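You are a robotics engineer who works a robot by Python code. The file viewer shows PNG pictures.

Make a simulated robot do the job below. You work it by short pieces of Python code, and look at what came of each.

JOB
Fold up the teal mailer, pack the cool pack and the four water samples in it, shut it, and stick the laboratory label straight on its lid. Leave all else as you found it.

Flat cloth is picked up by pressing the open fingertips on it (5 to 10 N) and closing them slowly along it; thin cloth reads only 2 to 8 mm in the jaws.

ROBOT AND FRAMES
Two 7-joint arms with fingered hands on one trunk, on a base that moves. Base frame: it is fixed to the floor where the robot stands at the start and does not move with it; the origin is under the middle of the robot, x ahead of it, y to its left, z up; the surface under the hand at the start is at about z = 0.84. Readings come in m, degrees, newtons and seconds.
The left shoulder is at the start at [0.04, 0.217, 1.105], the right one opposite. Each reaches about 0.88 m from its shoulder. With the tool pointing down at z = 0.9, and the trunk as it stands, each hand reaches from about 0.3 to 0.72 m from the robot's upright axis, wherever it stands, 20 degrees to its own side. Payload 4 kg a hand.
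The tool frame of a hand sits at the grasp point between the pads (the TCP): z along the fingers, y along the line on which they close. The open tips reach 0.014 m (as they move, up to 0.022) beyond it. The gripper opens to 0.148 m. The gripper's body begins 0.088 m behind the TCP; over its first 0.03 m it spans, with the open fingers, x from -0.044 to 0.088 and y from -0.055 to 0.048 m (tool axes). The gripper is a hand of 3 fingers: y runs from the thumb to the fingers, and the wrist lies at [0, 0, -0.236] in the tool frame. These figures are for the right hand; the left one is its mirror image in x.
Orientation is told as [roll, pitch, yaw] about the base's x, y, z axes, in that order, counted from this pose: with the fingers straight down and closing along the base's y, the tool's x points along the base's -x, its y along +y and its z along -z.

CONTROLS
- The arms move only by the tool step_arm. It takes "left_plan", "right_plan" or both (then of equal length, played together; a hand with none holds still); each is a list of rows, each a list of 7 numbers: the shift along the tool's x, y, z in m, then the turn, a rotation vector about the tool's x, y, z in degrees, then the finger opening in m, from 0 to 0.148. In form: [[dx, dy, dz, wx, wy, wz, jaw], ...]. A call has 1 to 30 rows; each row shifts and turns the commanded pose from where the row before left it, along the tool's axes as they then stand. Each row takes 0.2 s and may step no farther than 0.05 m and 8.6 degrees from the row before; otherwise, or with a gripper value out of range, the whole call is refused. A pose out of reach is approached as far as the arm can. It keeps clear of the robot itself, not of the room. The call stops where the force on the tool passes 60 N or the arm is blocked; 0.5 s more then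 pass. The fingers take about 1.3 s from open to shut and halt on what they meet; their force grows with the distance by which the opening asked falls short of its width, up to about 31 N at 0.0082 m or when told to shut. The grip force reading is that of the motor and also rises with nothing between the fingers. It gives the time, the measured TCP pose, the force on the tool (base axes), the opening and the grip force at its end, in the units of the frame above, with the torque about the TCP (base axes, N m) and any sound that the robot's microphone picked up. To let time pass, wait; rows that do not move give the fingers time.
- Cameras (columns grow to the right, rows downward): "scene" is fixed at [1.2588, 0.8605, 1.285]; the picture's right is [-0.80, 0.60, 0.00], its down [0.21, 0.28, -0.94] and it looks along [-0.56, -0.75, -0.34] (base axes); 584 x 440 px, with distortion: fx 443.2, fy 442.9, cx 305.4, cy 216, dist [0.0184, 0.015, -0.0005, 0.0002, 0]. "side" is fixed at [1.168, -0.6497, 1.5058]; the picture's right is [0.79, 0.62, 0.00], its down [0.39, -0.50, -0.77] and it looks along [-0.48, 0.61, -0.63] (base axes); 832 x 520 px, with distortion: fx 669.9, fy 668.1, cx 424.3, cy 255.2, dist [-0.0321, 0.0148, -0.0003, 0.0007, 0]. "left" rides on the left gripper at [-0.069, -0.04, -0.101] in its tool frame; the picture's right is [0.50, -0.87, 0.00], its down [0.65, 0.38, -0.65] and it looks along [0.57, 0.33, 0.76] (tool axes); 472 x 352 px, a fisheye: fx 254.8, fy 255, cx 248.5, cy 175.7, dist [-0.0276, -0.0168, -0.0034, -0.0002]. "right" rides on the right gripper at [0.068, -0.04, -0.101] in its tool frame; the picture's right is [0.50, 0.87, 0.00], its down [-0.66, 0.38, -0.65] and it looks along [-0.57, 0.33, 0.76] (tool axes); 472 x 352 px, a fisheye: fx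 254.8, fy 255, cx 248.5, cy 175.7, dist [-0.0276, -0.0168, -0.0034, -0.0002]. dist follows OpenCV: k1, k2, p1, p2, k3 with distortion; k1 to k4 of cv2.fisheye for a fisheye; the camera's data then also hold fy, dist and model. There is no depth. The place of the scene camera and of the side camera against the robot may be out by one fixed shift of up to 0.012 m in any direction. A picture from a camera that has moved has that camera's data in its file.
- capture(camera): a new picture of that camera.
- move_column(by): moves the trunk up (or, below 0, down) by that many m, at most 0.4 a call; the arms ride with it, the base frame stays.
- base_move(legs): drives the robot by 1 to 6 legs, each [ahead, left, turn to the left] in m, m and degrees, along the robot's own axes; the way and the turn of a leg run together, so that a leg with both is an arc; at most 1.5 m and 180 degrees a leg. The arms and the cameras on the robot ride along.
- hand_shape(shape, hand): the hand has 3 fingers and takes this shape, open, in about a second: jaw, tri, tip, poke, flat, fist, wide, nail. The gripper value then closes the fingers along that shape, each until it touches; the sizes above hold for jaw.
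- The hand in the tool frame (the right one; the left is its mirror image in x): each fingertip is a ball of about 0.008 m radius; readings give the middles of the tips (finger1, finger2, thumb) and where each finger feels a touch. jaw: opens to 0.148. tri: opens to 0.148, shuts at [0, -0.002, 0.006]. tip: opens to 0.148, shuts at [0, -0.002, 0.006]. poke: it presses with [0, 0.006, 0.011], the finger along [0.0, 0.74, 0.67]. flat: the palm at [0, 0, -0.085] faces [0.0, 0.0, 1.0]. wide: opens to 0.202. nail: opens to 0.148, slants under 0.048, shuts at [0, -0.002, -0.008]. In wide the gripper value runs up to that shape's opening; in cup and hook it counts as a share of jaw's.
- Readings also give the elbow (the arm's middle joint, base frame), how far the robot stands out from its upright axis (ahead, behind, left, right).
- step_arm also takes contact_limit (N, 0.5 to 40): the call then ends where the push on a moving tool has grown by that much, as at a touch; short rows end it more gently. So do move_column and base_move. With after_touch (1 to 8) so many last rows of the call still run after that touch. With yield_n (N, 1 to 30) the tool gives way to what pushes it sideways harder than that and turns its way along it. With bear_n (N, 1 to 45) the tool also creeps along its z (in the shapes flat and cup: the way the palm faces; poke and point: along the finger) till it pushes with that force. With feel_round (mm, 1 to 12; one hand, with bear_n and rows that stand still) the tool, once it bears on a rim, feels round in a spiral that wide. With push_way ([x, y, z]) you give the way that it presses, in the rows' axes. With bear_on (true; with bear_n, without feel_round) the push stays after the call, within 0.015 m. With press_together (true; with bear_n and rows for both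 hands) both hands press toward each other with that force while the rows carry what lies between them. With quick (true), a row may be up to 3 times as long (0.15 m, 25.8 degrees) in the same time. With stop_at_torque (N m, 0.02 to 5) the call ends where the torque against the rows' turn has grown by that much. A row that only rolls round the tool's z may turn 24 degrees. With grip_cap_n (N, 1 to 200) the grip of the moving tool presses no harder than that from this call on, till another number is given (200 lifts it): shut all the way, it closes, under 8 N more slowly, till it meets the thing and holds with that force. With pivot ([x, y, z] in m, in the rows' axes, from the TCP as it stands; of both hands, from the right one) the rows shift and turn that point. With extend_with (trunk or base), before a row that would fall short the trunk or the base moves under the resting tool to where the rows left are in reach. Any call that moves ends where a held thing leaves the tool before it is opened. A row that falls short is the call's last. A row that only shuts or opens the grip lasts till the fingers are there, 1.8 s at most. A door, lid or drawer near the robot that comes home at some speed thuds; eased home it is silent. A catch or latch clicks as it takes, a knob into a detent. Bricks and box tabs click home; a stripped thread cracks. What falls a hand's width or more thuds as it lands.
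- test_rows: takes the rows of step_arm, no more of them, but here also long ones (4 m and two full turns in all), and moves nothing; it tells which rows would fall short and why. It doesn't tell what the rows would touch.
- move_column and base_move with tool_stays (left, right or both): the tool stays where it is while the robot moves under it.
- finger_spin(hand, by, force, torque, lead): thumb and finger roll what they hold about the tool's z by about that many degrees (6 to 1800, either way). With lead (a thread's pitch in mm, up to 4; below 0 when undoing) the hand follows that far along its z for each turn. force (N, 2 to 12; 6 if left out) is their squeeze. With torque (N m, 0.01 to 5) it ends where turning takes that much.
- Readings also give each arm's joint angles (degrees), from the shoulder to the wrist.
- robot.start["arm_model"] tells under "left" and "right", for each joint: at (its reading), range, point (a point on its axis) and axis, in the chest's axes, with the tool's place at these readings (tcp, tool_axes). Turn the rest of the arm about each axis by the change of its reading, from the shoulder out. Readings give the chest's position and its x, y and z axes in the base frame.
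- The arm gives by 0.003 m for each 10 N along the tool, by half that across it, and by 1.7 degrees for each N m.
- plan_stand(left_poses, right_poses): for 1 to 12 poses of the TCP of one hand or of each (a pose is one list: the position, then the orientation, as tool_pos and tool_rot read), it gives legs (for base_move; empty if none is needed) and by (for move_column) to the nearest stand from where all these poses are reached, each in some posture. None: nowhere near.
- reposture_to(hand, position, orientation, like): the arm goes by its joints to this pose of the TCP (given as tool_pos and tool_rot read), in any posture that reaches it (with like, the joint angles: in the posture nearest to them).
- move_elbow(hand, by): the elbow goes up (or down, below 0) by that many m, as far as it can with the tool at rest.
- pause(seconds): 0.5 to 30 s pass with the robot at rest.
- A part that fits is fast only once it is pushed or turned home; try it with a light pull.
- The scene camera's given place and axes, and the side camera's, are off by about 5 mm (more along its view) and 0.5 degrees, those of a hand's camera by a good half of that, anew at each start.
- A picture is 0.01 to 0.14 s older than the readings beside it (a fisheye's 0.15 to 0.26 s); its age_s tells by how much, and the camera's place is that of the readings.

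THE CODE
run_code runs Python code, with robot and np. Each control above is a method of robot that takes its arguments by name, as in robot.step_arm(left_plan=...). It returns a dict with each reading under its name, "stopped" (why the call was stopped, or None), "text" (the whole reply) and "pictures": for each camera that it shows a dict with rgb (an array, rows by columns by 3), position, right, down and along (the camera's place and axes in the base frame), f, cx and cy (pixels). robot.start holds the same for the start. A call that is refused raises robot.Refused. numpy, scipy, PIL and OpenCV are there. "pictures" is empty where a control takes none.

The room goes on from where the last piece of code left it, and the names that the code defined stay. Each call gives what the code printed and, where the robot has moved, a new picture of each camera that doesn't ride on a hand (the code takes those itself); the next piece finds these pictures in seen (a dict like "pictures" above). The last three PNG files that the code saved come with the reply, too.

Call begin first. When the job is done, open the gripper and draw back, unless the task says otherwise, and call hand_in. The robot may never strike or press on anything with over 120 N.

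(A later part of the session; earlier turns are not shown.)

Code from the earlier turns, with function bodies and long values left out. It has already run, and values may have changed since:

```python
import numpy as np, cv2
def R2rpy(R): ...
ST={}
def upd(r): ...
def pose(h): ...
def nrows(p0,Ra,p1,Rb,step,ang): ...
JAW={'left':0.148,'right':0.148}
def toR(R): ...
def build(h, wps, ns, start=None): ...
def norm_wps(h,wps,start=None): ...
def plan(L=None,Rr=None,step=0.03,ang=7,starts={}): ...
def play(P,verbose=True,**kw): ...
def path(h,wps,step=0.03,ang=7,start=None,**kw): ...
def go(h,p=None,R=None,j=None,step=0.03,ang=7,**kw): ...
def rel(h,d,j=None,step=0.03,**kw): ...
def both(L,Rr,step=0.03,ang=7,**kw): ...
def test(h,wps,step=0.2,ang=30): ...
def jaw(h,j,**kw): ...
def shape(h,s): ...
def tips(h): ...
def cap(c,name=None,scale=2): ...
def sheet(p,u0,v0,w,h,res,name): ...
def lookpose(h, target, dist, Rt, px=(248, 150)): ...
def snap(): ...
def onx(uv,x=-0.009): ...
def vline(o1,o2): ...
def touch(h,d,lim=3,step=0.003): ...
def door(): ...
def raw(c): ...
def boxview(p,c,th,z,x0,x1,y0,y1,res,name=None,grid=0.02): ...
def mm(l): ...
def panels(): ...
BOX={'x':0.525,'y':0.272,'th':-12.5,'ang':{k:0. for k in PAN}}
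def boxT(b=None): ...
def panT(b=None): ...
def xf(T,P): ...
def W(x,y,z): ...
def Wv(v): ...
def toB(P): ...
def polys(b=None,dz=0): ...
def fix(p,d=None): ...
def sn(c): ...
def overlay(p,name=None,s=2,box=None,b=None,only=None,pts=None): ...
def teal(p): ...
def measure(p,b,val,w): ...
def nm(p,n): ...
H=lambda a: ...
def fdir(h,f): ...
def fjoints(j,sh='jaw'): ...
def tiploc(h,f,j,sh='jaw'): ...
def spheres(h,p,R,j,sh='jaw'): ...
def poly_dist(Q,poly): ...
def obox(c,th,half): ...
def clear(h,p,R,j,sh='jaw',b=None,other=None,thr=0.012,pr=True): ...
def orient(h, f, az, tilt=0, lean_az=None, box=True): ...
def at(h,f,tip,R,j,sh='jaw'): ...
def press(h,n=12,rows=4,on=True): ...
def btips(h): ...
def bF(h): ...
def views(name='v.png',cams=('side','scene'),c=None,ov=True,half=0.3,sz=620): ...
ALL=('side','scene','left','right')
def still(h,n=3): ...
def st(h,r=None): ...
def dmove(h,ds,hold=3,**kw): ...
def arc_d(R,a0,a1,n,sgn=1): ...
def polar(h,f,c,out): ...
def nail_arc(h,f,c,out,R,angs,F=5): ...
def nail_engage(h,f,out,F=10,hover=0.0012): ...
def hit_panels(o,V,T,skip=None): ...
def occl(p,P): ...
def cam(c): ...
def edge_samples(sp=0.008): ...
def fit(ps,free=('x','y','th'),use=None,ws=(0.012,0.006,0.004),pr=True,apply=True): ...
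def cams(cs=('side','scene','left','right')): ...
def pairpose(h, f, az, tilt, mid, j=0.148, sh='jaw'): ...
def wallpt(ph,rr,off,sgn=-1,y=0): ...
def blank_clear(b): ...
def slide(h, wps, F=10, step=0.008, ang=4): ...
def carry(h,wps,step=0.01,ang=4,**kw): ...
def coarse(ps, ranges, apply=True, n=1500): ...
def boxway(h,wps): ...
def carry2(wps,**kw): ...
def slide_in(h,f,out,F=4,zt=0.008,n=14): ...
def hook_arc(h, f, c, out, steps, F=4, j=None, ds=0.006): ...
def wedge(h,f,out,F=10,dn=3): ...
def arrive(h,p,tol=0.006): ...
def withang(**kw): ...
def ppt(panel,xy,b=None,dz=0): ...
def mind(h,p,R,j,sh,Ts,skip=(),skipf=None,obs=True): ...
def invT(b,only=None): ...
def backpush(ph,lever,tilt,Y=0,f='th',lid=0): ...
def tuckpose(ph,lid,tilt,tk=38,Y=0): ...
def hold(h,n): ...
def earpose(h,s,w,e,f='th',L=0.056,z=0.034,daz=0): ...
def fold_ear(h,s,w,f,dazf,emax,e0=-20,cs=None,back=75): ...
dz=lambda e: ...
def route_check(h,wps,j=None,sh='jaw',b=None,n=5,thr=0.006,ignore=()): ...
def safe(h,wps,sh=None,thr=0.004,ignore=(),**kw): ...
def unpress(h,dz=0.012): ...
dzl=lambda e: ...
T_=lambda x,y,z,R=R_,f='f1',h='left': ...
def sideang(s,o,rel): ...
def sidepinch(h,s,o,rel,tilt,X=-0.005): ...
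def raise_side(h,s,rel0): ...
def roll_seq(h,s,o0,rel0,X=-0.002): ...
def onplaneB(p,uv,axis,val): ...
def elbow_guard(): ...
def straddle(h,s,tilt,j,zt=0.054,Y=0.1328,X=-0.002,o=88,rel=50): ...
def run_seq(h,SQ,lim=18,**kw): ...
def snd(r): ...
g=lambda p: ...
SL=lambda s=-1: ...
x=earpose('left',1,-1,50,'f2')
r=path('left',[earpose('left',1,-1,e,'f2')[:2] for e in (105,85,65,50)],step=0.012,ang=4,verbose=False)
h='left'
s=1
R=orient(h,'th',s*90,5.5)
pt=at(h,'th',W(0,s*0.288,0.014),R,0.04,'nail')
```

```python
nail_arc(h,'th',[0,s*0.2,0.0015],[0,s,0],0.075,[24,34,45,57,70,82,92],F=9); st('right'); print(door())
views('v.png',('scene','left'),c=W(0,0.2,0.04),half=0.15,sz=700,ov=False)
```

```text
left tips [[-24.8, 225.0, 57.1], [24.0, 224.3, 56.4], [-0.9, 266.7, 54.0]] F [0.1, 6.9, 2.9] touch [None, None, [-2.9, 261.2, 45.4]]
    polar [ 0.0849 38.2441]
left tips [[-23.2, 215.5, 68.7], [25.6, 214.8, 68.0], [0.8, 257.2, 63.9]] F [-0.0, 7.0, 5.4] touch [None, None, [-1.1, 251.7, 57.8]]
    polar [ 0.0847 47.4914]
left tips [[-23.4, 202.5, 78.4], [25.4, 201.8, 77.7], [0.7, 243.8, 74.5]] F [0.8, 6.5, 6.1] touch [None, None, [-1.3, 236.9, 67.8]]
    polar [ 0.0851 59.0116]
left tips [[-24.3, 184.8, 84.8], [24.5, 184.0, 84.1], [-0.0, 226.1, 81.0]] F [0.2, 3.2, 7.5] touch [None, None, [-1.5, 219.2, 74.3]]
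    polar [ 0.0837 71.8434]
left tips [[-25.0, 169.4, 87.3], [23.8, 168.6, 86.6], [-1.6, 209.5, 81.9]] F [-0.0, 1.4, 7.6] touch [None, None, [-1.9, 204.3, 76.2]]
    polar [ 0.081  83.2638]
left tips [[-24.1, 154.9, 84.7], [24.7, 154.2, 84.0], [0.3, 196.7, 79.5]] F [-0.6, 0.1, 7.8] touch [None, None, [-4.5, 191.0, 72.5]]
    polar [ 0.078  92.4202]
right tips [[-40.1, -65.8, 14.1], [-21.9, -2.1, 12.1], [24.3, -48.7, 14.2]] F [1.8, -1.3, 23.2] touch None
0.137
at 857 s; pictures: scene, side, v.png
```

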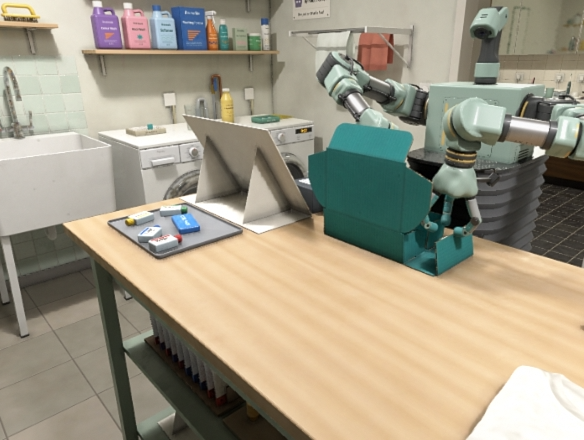

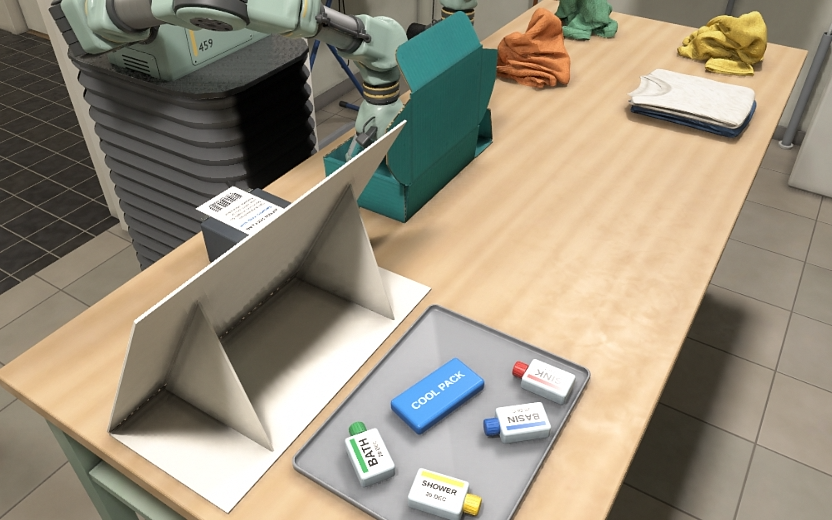

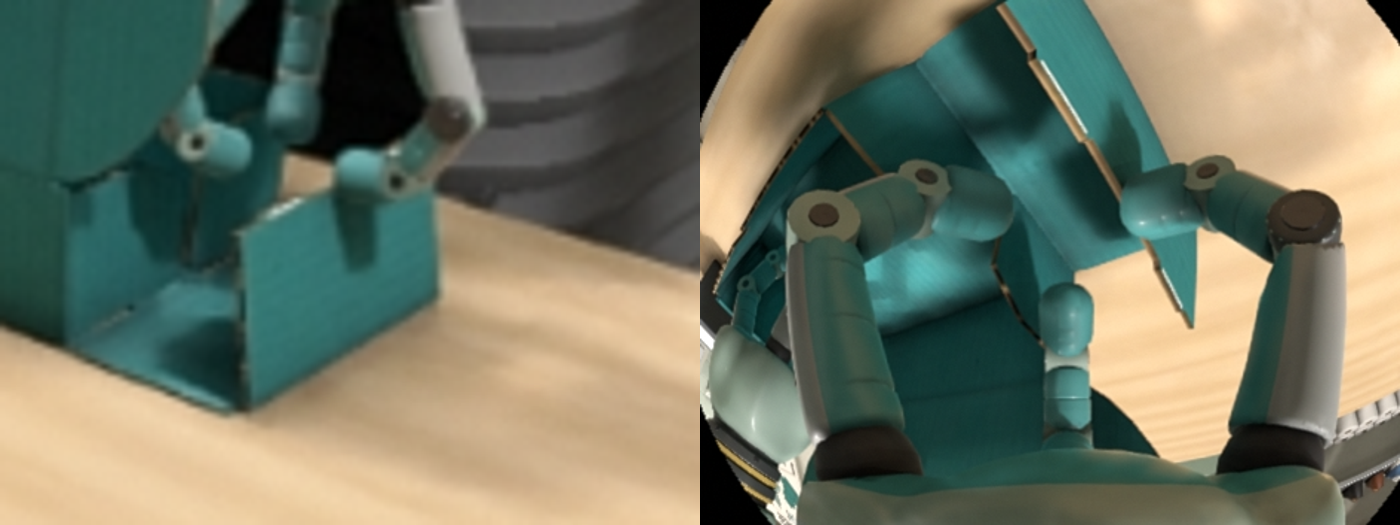

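```python
p,R=pose(h)
r=path(h,[(p+Wv([0,0.012,0.002]),R),(p+Wv([0,0.03,0.002]),R),(p+Wv([0,0.05,0.008]),R),(p+Wv([0,0.06,0.05]),R)],step=0.01,verbose=False); st(h,r)
BOX['ang'].update(sideL=0,spL=25,inL=38)
shape(h,'jaw')
fit(cams(),('x','y','th','sideL','spL','inL'))
views('v.png',('scene','left'),c=W(0,0.2,0.04),half=0.15,sz=700)
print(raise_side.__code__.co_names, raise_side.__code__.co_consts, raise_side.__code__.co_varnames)
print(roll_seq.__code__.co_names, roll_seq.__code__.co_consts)
```

```text
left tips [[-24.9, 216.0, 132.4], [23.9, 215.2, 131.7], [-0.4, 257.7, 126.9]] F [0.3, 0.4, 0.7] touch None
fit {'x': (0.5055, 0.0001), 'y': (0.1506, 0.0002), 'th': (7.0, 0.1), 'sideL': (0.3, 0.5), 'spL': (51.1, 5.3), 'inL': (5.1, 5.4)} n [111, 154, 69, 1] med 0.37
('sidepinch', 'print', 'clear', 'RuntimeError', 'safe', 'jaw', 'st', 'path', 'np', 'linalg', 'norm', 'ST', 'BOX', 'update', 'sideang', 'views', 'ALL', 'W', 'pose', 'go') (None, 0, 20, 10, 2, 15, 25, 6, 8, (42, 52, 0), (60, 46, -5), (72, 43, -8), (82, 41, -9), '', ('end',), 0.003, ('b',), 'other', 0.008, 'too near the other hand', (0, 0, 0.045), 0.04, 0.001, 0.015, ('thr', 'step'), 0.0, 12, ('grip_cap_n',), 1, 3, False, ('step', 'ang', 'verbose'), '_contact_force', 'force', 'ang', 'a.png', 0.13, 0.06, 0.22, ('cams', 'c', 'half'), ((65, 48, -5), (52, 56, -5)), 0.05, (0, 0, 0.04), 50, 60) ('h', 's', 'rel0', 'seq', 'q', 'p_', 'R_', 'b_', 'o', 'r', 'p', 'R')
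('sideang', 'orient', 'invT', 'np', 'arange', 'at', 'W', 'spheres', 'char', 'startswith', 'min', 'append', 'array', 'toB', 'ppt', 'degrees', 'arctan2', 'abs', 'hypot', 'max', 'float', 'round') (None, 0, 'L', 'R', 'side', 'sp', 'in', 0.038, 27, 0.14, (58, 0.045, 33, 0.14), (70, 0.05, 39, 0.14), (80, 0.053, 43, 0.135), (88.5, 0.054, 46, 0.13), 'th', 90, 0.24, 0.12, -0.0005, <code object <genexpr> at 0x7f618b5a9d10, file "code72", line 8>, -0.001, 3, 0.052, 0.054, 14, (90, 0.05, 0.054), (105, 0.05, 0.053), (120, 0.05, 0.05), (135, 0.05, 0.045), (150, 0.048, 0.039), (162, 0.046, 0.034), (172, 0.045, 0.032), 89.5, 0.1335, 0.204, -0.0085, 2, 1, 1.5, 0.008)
at 861 s; pictures: scene, side, v.png
```

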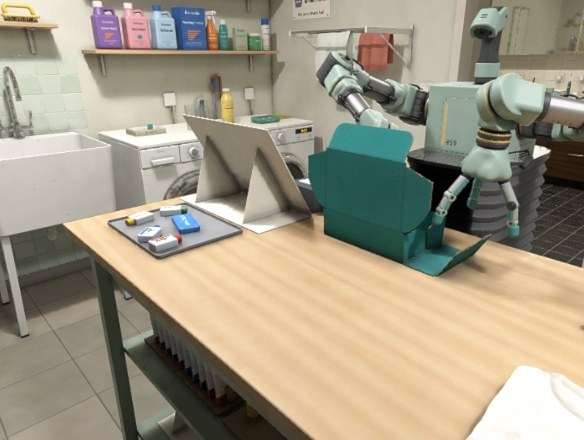

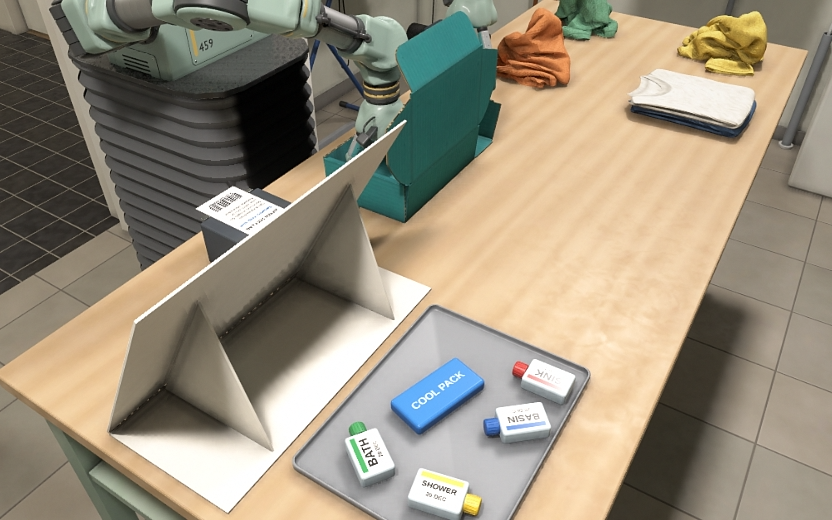

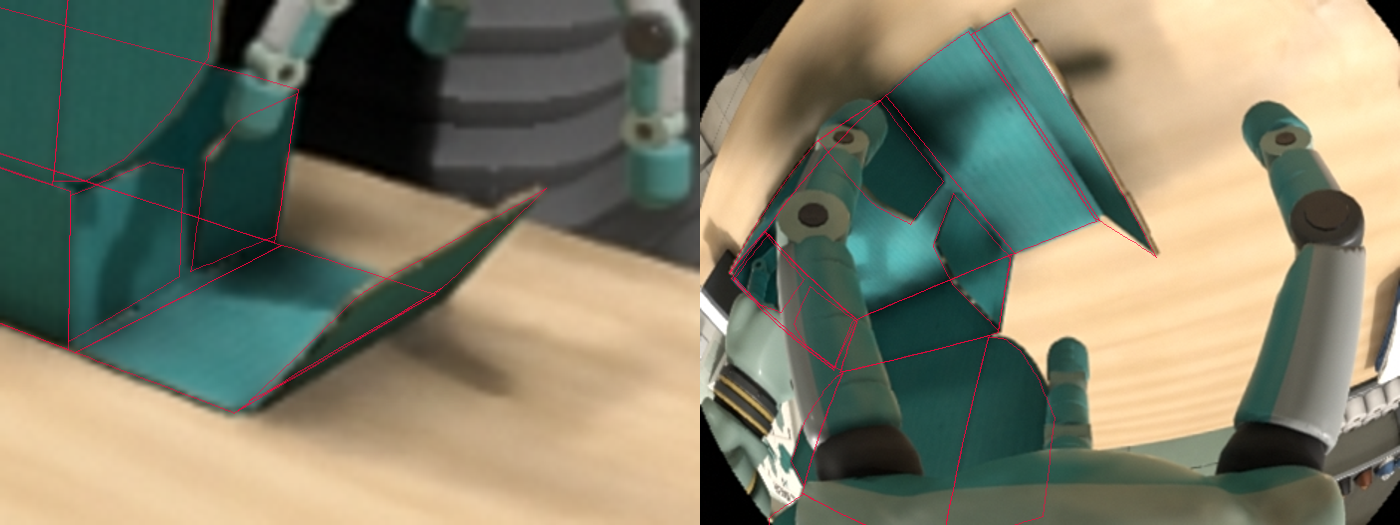

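```python
BOX['ang'].update(spL=22,inL=37)
jaw(h,0.04,grip_cap_n=12)
raise_side(h,s,58); print(door()); st('right')
fit(cams(),('x','y','th','sideL','inL'))
views('v.png',ALL,c=W(0,0.15,0.04),half=0.2)
```

```text
right_touch [[0.0305, 0.0229, 0.0147], [-0.0318, 0.0231, 0.0155], None]
left pos [0.4763, 0.378, 0.9615] rot [5.6, 0.2, -173.0] F [-0.3, -0.5, -0.6] w 0.0386 g 0.1
(0, 58, 20)  clear inL:-7(f1d)
(10, 56, 15)  clear inL:-7(f1d)
(25, 52, 8)  clear inL:-7(f1d)
(42, 52, 0)  clear inL:-7(f1d)
(60, 46, -5)  clear inL:-7(f2d)
(72, 43, -8)  clear tuck:12(palm) inL:-7(f1d) other:40(palm/wrist)
(82, 41, -9)  clear inL:-9(f1m) other:18(palm/wrist)
  route inL:3(f1d)
   left_touch [[-0.0029, 0.001, 0.0097], None, [-0.0001, -0.0061, 0.0052]]
   right_touch [[0.0314, 0.0229, 0.0151], [-0.0304, 0.023, 0.0147], None]
left pos [0.4724, 0.3819, 0.8942] rot [19.7, 0.1, -173.0] F [-0.7, -0.2, 0.7] w 0.0 g 9.3
left tips [[-10.8, 225.4, 48.3], [2.2, 226.2, 49.9], [-4.9, 242.3, 44.0]] F [-0.7, -0.1, 0.7] touch [[-7.6, 229.4, 46.0], None, [-4.9, 237.6, 47.8]]
left tips [[-9.1, 217.9, 66.3], [0.6, 218.7, 66.9], [-5.9, 232.7, 62.6]] F [1.4, -1.9, -1.5] touch [None, None, [-6.1, 228.8, 65.1]]
left tips [[-10.3, 203.0, 88.1], [0.3, 203.1, 89.4], [-6.0, 216.6, 85.9]] F [-0.4, -0.7, -3.7] touch [None, None, [-6.5, 212.8, 88.0]]
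left tips [[-8.6, 171.7, 108.8], [2.9, 172.2, 110.6], [-3.2, 184.8, 110.0]] F [-2.1, 1.5, -2.8] touch [None, None, [-2.8, 180.5, 110.0]]
left tips [[-8.3, 140.7, 120.2], [1.4, 138.9, 120.9], [-4.2, 152.9, 123.0]] F [2.7, 1.3, -1.9] touch [None, None, [-4.3, 148.2, 121.5]]
left tips [[-10.4, 120.5, 124.0], [1.1, 120.7, 124.5], [-6.0, 133.9, 126.6]] F [2.0, 1.3, -1.2] touch [None, None, [-6.4, 129.4, 124.2]]
left tips [[-10.2, 98.9, 124.9], [0.8, 98.0, 125.5], [-5.7, 112.2, 127.7]] F [0.4, 2.3, 1.2] touch [[-24.1, 95.8, 140.9], [14.6, 95.1, 140.3], [-5.8, 109.1, 125.5]]
left tips [[-9.6, 149.5, 115.2], [1.4, 148.6, 115.9], [-5.0, 163.0, 117.0]] F [-2.6, 1.4, 0.0] touch [None, None, [-5.1, 157.9, 115.6]]
   right_touch [[0.0305, 0.0239, 0.0149], [-0.0308, 0.0231, 0.0142], None]
left pos [0.4827, 0.3018, 0.9623] rot [-4.6, 0.2, -173.3] F [0.0, -0.2, 0.4] w 0.0484 g 0.1
   right_touch [[0.0313, 0.0231, 0.0152], [-0.0317, 0.0234, 0.0157], None]
left pos [0.4833, 0.3035, 1.001] rot [-4.6, 0.1, -173.3] F [-1.3, 0.3, 0.0] w 0.0484 g 0.1
0.142
right tips [[-40.2, -63.5, 13.0], [-22.6, -0.8, 13.3], [23.9, -47.0, 14.4]] F [0.9, 0.3, 26.5] touch None
fit {'x': (0.5054, 0.0001), 'y': (0.1516, 0.0003), 'th': (7.3, 0.1), 'sideL': (44.4, 0.3), 'inL': (33.3, 1.8)} n [107, 142, 94] med 0.66
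at 879 s; pictures: scene, side, a.png, v.png
```

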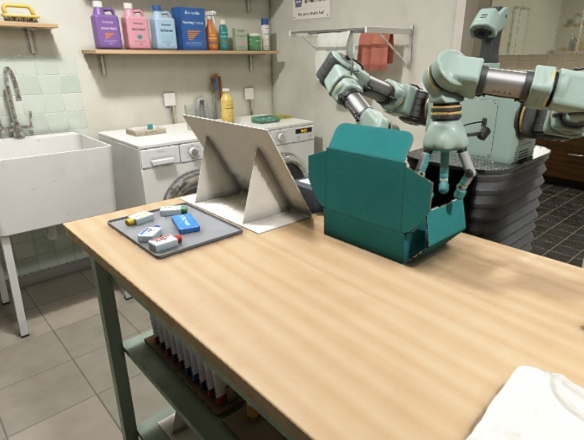

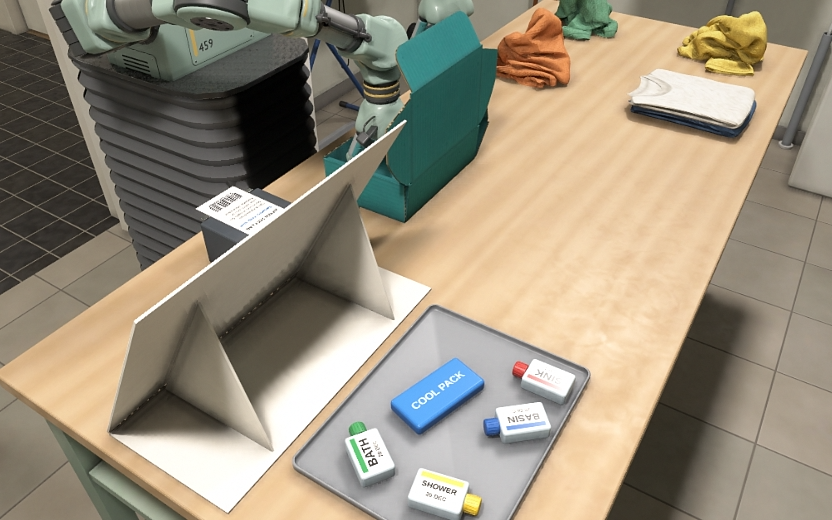

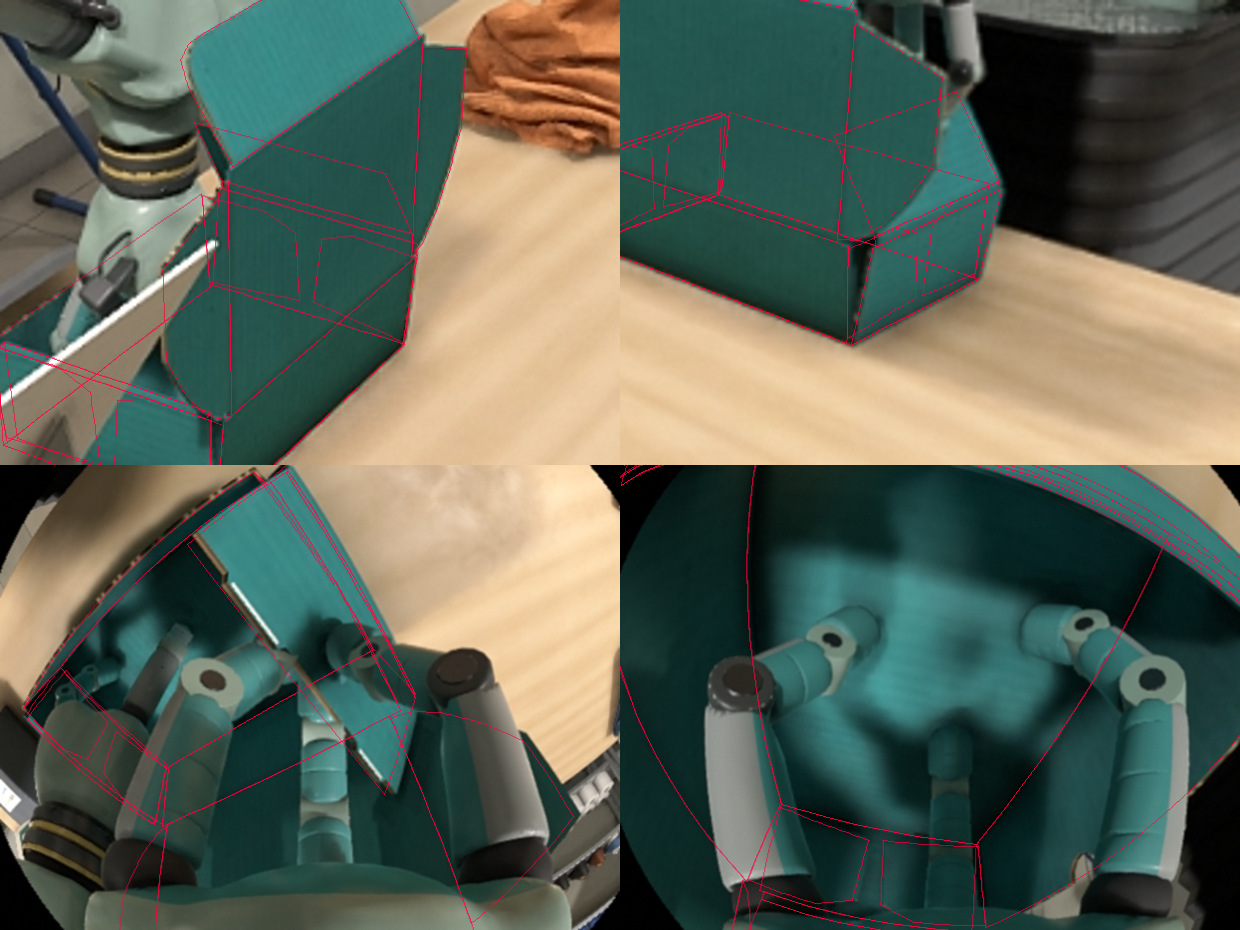

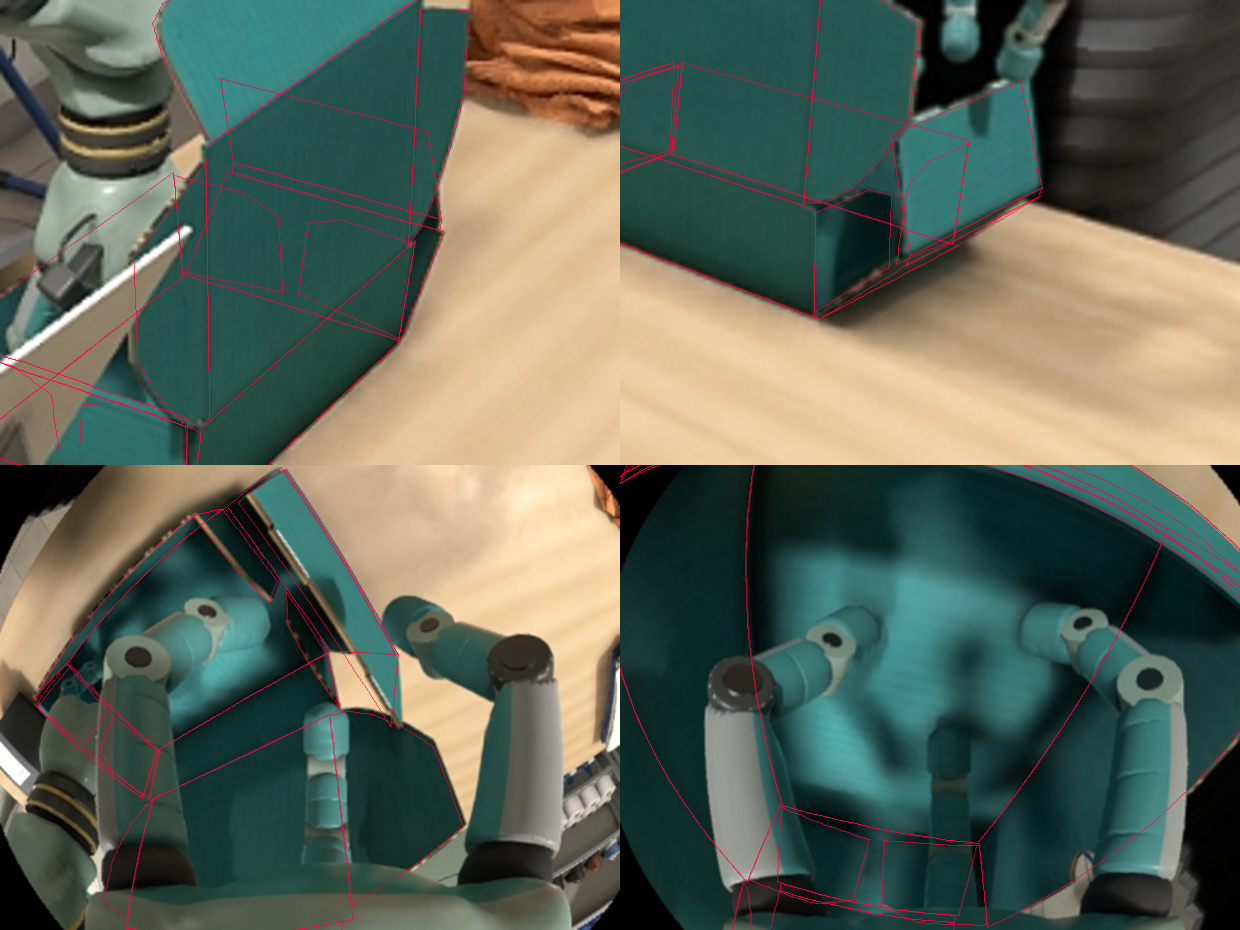

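```python
print(BOX['ang'])
SQ=roll_seq(h,s,44,62)
for q in SQ:
    print(q[4],R2rpy(q[1]).round(),end=''); clear(h,q[0],q[1],q[2],b=q[3])
for t_,j_ in ((47,.144),(53,.144),(60,.144),(61,.12),(59,.095)):
    x=straddle(h,s,t_,j_); print(t_,j_,len(x),end=''); clear(h,x[0],x[1],j_,b=withang(sideL=88,spL=25,inL=25))
test(h,[(SQ[0][0]+[0,0,0.1],SQ[0][1])]+[q[:2] for q in SQ[:5]]+[straddle(h,s,61,.12)[:2]]+[q[:2] for q in SQ[5:]]);
```

```text
{'base': 0.0, 'front': np.float64(85.49864084240917), 'back': np.float64(84.3416839128756), 'lid': np.float64(6.189920948224128), 'tuck': np.float64(35.24811553419996), 'feL': np.float64(87.99995094908809), 'beL': np.float64(87.0), 'sideL': np.float64(44.40739734246175), 'spL': 30.0, 'inL': np.float64(33.33843459554023), 'dustL': 0.0, 'feR': np.float64(89.99997414494591), 'beR': 90, 'sideR': 90, 'spR': 90, 'inR': 90, 'dustR': 0.0}
(44, 62) [  27.    0. -173.]  clear lid:9(f2m) sideL:-1(thd) spL:-1(thd) inL:-1(thm)
(58, 62) [  33.    0. -173.]  clear lid:9(f2m) sideL:-1(thm) spL:-1(thm) inL:1(thm)
(70, 62) [  39.    0. -173.]  clear lid:9(f2m) sideL:-1(thd) spL:4(thm) inL:8(thm)
(80, 62) [  43.    0. -173.]  clear lid:10(f2m) feL:10(thd) beL:11(thd) sideL:-1(thd) spL:9(thd) inL:9(f1d)
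(88.5, 62) [  46.    0. -173.]  clear feL:3(thd) beL:5(thd) sideL:-1(thd) spL:11(thd) inL:7(f1d) other:49(f1d/palm)
(89.5, 59, 49, 0.092) [  49.    0. -173.]  clear feL:3(thd) beL:5(thd) sideL:-1(thd) inL:-2(f1d)
(89.5, 76, 38, 0.088) [  38.    0. -173.]  clear feL:3(thd) beL:5(thd) sideL:-1(thd) inL:-2(f1d) other:44(f1d/f2p)
(89.5, 90, 29, 0.081) [  29.    0. -173.]  clear feL:3(thd) beL:5(thd) sideL:-1(thd) spL:12(thd) inL:-2(f1d) other:36(f1d/f2p)
(89.5, 105, 19, 0.076) [  19.    0. -173.]  clear feL:2(thd) beL:5(thd) sideL:-1(thd) spL:11(thd) inL:-2(f1d) other:29(f1d/f2p)
(89.5, 120, 10, 0.069) [  10.    0. -173.]  clear tuck:9(wrist) feL:2(thd) beL:5(thd) sideL:-1(thd) spL:10(thm) inL:-2(f1d) other:29(f1d/f2p)
(89.5, 135, 4, 0.061) [   4.    0. -173.]  clear tuck:-2(wrist) feL:2(thd) beL:4(thd) sideL:-1(thd) spL:11(thm) inL:-2(f1d) other:31(f1m/f2p)
(89.5, 150, 1, 0.048) [   1.    0. -173.]  clear tuck:-5(wrist) feL:2(thd) beL:4(thd) sideL:-1(thd) inL:-2(f1d) other:36(wrist/wrist)
(89.5, 162, 2, 0.036) [   2.    0. -173.]  clear tuck:-3(wrist) feL:2(thd) beL:3(thd) sideL:-1(thd) inL:-2(f1d) other:43(f1m/f2p)
(89.5, 172, 1, 0.026) [   1.    0. -173.]  clear tuck:-3(wrist) feL:2(thd) beL:3(thd) sideL:-1(thd) inL:-2(f1d) other:44(wrist/wrist)
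47 0.144 5  clear lid:7(f2m) feL:2(thd) beL:4(thd) sideL:-3(thd) spL:10(thd) other:45(f1d/palm)
53 0.144 5  clear lid:7(f2m) feL:2(thd) beL:4(thd) sideL:-3(thd) spL:10(thd)
60 0.144 5  clear lid:7(f2m) feL:2(thd) beL:4(thd) sideL:-3(thd) spL:11(thd)
61 0.12 5  clear feL:2(thd) beL:4(thd) sideL:-3(thd) spL:12(thd) inL:9(f1d)
59 0.095 5  clear feL:2(thd) beL:4(thd) sideL:-3(thd) spL:12(thd) inL:0(f1d)
left test: every row is in reach
left fingertips at the last pose, as now bent (base frame): [[0.462, 0.243, 0.871], [0.518, 0.251, 0.871], [0.484, 0.296, 0.871]]
at 879 s; pictures: scene, side
```

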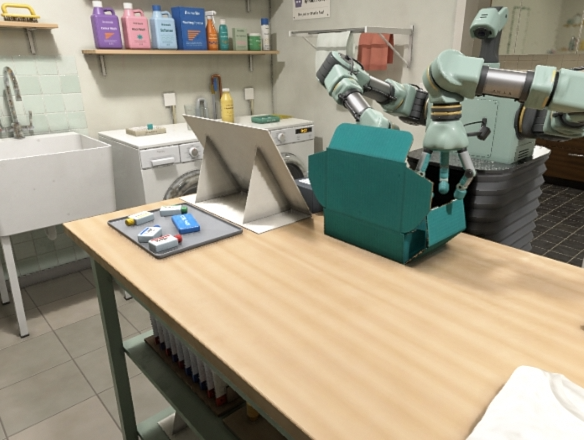

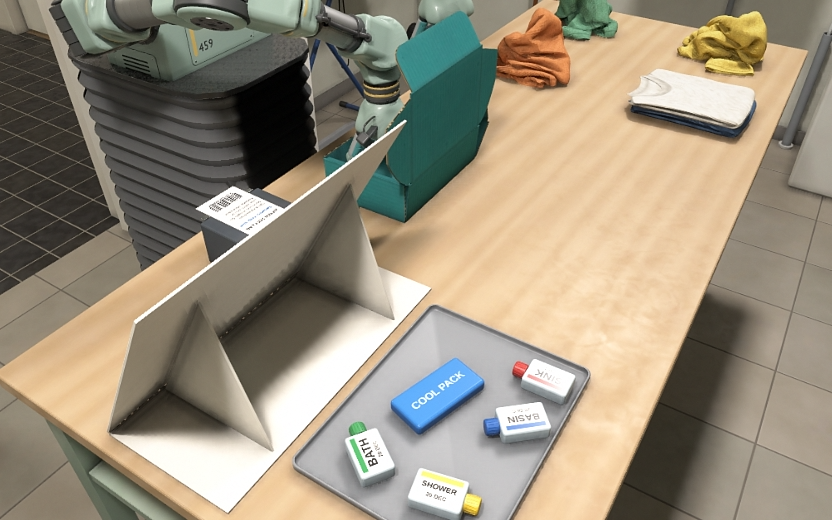

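```python
XX=-0.009
SQ=roll_seq(h,s,44,62,X=XX)
for q in (SQ[0],SQ[4],SQ[8],SQ[11]): print(q[4],end=''); clear(h,q[0],q[1],q[2],b=q[3])
p0=SQ[0][0]+Wv([0,0.012,0])
p,R=pose(h)
safe(h,[(p+Wv([0,0.02,0.03]),R,0.06),(p0+[0,0,0.09],SQ[0][1],0.14),(p0+[0,0,0.0],SQ[0][1],0.14)],thr=0.001,step=0.015)
st(h)
r=run_seq(h,SQ[:5])
views('v.png',('scene','left'),c=W(0,0.13,0.06),half=0.17,sz=700)
```

```text
(44, 62)  clear front:9(f1d) sideL:-1(thd) spL:-1(thd) inL:-1(thm)
(88.5, 62)  clear feL:1(thd) beL:11(thd) sideL:-1(thd) spL:11(thd) inL:7(f1d)
(89.5, 105, 19, 0.076)  clear feL:1(thd) beL:11(thd) sideL:-1(thd) spL:11(thd) inL:-2(f1d) other:31(f1d/f2p)
(89.5, 150, 1, 0.048)  clear tuck:2(wrist) feL:1(thd) beL:9(thd) sideL:-1(thd) inL:-2(f1d) other:35(wrist/wrist)
  route front:9(f1d) back:23(f2d) lid:15(f2m) tuck:17(f2p) sideL:5(thd) spL:3(thd) inL:3(thd) dustL:19(f2m)
left tips [[-76.5, 86.8, 89.8], [58.2, 86.9, 89.5], [-9.2, 191.0, 37.5]] F [0.1, 0.2, 0.2] touch None
(44, 62) w 0.1407 g 0.1 left tips [[-78.1, 71.4, 90.7], [56.6, 73.2, 91.2], [-11.7, 176.3, 38.5]] F [0.0, -0.5, 0.3] touch None
(58, 62) w 0.1401 g 0.1 left tips [[-75.1, 64.8, 109.6], [59.6, 65.2, 109.8], [-7.7, 162.6, 46.1]] F [-0.2, 0.1, -0.7] touch None
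(70, 62) w 0.14 g 0.0 left tips [[-76.0, 61.0, 122.3], [58.7, 61.4, 122.9], [-8.4, 152.6, 50.4]] F [0.3, 0.9, -1.6] touch [None, None, [-8.2, 147.1, 52.7]]
   left elbow raised [0.2615 0.5599 1.0389] -> [0.2545, 0.5751, 1.1134] 0.13
(80, 62) w 0.1362 g 0.0 left tips [[-74.4, 59.0, 131.0], [57.2, 59.6, 131.0], [-8.1, 148.0, 51.4]] F [0.3, 1.6, 0.1] touch [None, None, [-8.9, 141.5, 53.3]]
(88.5, 62) w 0.1233 g 2.2 left tips [[-65.3, 60.3, 126.8], [48.6, 60.6, 128.9], [-9.0, 135.6, 53.3]] F [0.0, 1.9, 0.3] touch [None, [49.5, 71.6, 130.4], [-9.8, 128.9, 52.7]]
at 891 s; pictures: scene, side, v.png
```

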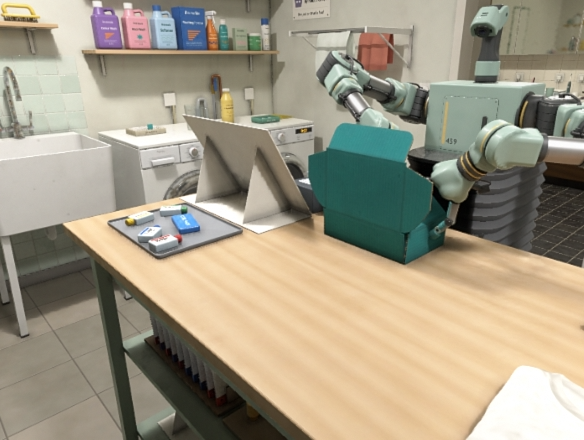

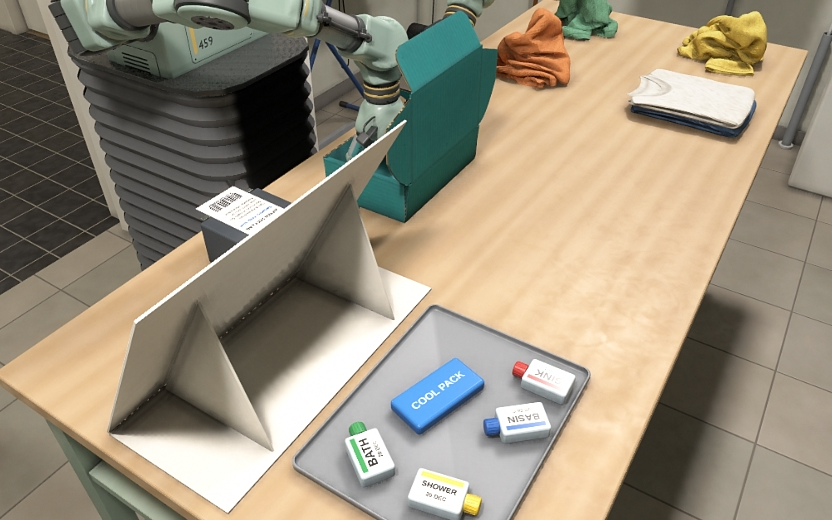

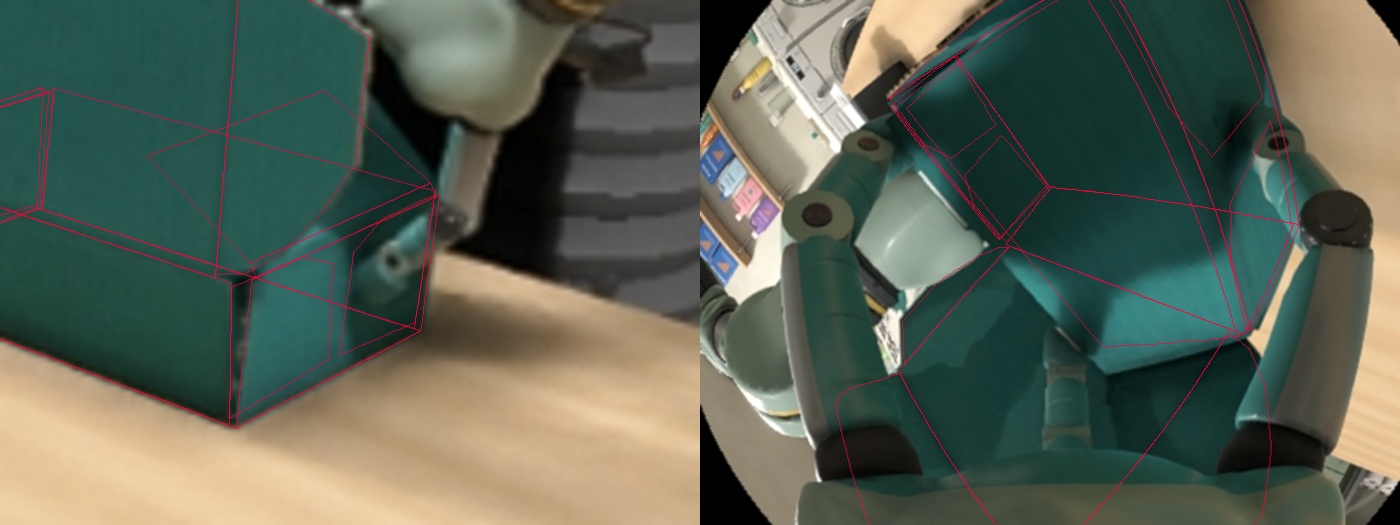

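```python
S2=[straddle(h,s,t_,j_,X=XX) for t_,j_ in ((47,.144),(53,.144),(60,.144),(61,.12),(59,.095))]
r=run_seq(h,S2); print(door())
views('v.png',('scene','left'),c=W(0,0.13,0.06),half=0.17,sz=700)
```

```text
(47, 0.144) w 0.1446 g 0.0 left tips [[-78.5, 49.7, 141.6], [59.9, 49.9, 140.7], [-8.6, 133.2, 52.4]] F [0.2, 2.1, -0.5] touch [None, None, [-9.0, 126.1, 51.9]]
(53, 0.144) w 0.1447 g 0.1 left tips [[-77.7, 60.4, 151.0], [60.7, 61.4, 149.7], [-9.4, 131.9, 55.6]] F [-0.2, 1.6, -0.4] touch [None, None, [-9.6, 124.5, 54.4]]
(60, 0.144) w 0.1455 g 0.1 left tips [[-77.3, 72.0, 157.4], [61.1, 72.9, 156.6], [-7.8, 132.3, 53.0]] F [0.5, 1.7, 0.9] touch [None, None, [-8.6, 125.4, 53.0]]
(61, 0.12) w 0.1134 g 0.0 left tips [[-66.1, 84.0, 143.3], [47.0, 83.3, 142.9], [-9.5, 133.9, 55.0]] F [0.1, 1.4, 0.6] touch [None, None, [-9.4, 126.2, 55.0]]
(59, 0.095) w 0.0948 g 0.0 left tips [[-57.1, 90.9, 125.9], [37.0, 90.7, 124.8], [-9.3, 133.7, 52.0]] F [0.7, 0.7, 0.6] touch [None, None, [-9.5, 127.1, 52.0]]
0.122
at 899 s; pictures: scene, side, v.png
```

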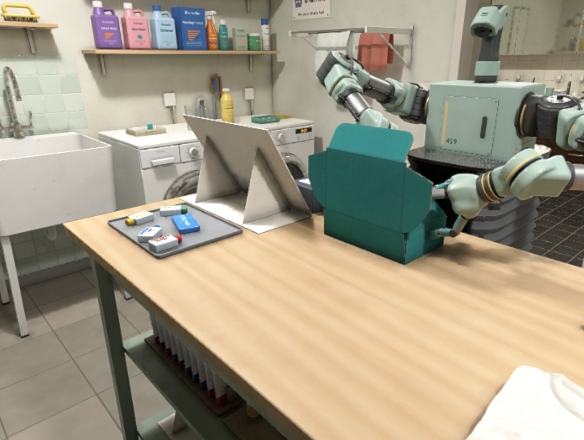

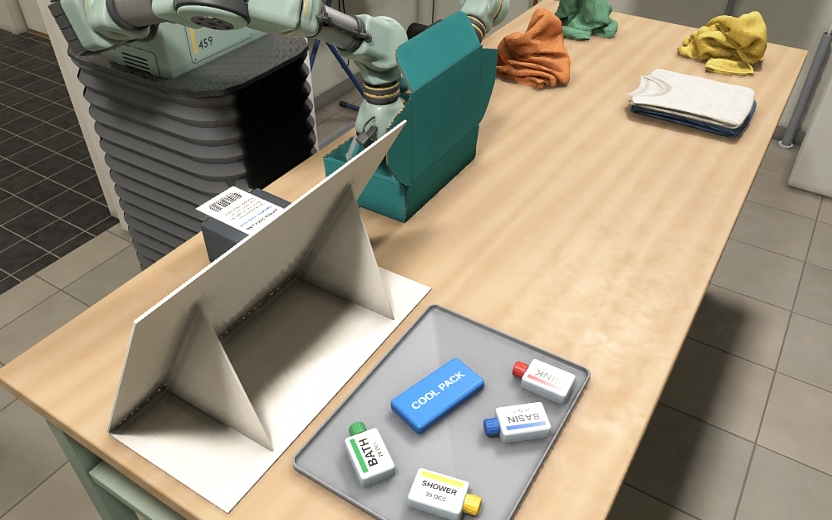

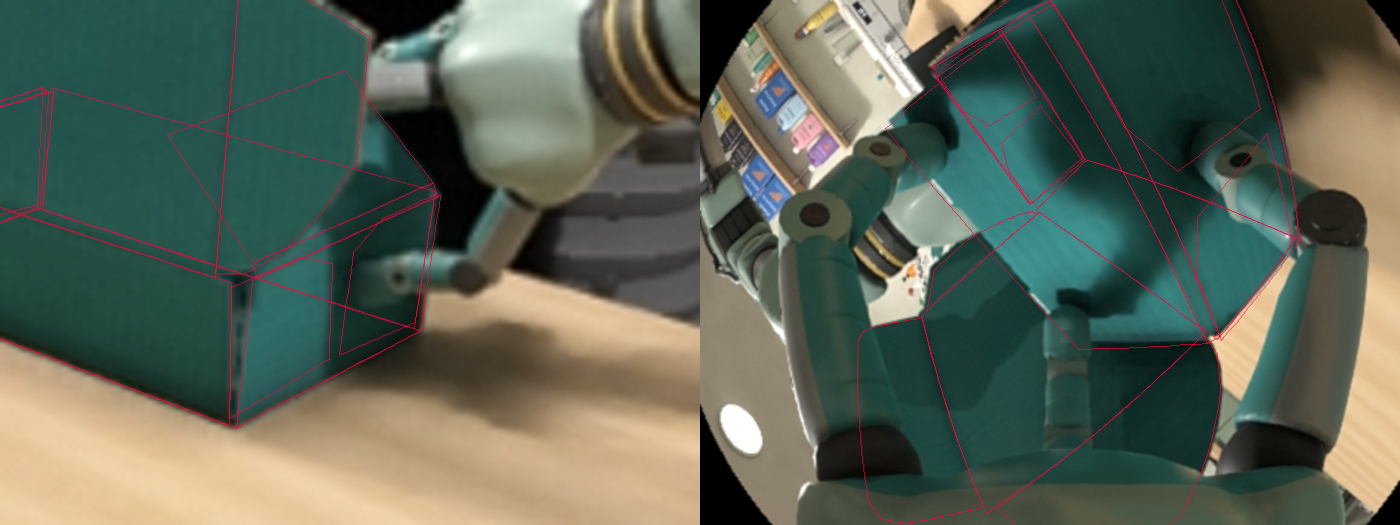

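```python
upd(robot.step_arm(left_plan=[[0,0,0,0,0,0,JAW['left']]],grip_cap_n=20))
r=run_seq(h,SQ[5:9])
views('a.png',('scene','left'),c=W(0,0.13,0.06),half=0.17,sz=700)
if np.linalg.norm(ST['left_contact_force'])<10:
    r=run_seq(h,SQ[9:])
    views('v.png',('scene','left'),c=W(0,0.13,0.06),half=0.17,sz=700)
```

```text
(89.5, 59, 49, 0.092) w 0.0926 g 0.1 left tips [[-55.4, 78.6, 116.5], [39.1, 78.9, 116.0], [-8.7, 131.7, 54.9]] F [-0.5, 1.8, 1.3] touch [[-58.9, 73.8, 108.4], None, [-9.0, 124.6, 56.4]]
(89.5, 76, 38, 0.088) w 0.0894 g 0.0 left tips [[-56.3, 71.2, 105.1], [35.4, 72.4, 104.8], [-9.9, 134.4, 56.4]] F [-0.3, -0.3, 1.0] touch [[-60.1, 68.7, 95.8], None, None]
(89.5, 90, 29, 0.081) w 0.0818 g 0.0 left tips [[-52.0, 69.8, 87.3], [33.1, 69.5, 87.5], [-8.2, 133.8, 52.4]] F [-0.1, -0.1, 1.1] touch [[-55.6, 69.1, 77.7], [36.4, 68.7, 77.6], None]
(89.5, 105, 19, 0.076) w 0.0795 g 11.0 left tips [[-52.2, 64.8, 74.1], [33.9, 64.4, 74.9], [-9.2, 132.5, 51.1]] F [-0.1, -0.2, 0.7] touch [[-55.7, 66.1, 64.5], [37.9, 64.9, 64.8], [-9.0, 124.3, 51.3]]
(89.5, 120, 10, 0.069) w 0.0595 g 0.9 left tips [[-37.9, 75.3, 60.3], [23.9, 74.7, 61.0], [-8.4, 130.3, 50.2]] F [0.5, 3.2, 1.6] touch [[-39.7, 78.2, 50.4], [25.9, 77.3, 50.5], [-7.3, 124.8, 50.4]]
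(89.5, 135, 4, 0.061) w 0.0537 g 1.6 left tips [[-37.2, 78.6, 51.2], [17.8, 77.6, 50.9], [-10.3, 130.4, 46.5]] F [-0.7, 3.0, 2.8] touch [[-38.4, 83.0, 41.7], [19.3, 82.5, 41.9], [-9.2, 125.7, 47.1]]
(89.5, 150, 1, 0.048) w 0.0415 g 1.9 left tips [[-31.7, 88.2, 41.3], [9.9, 88.7, 40.3], [-12.1, 130.8, 37.6]] F [0.3, 1.7, 2.9] touch [[-32.7, 92.8, 30.9], [9.8, 92.6, 30.8], [-11.7, 125.7, 38.7]]
(89.5, 162, 2, 0.036) w 0.0316 g 1.9 left tips [[-17.4, 98.4, 38.3], [6.1, 98.4, 38.9], [-7.3, 130.8, 35.5]] F [-0.0, 1.5, 2.0] touch [[-18.5, 104.4, 34.3], [5.5, 103.7, 35.3], [-7.2, 125.3, 36.0]]
(89.5, 172, 1, 0.026) w 0.0239 g 3.4 left tips [[-16.8, 104.7, 37.1], [-1.5, 104.7, 36.3], [-9.5, 131.7, 34.2]] F [2.0, -0.9, 2.4] touch [[-13.5, 109.5, 36.4], [-2.7, 108.6, 35.8], [-8.5, 125.3, 33.5]]
at 916 s; pictures: scene, side, a.png, v.png
```

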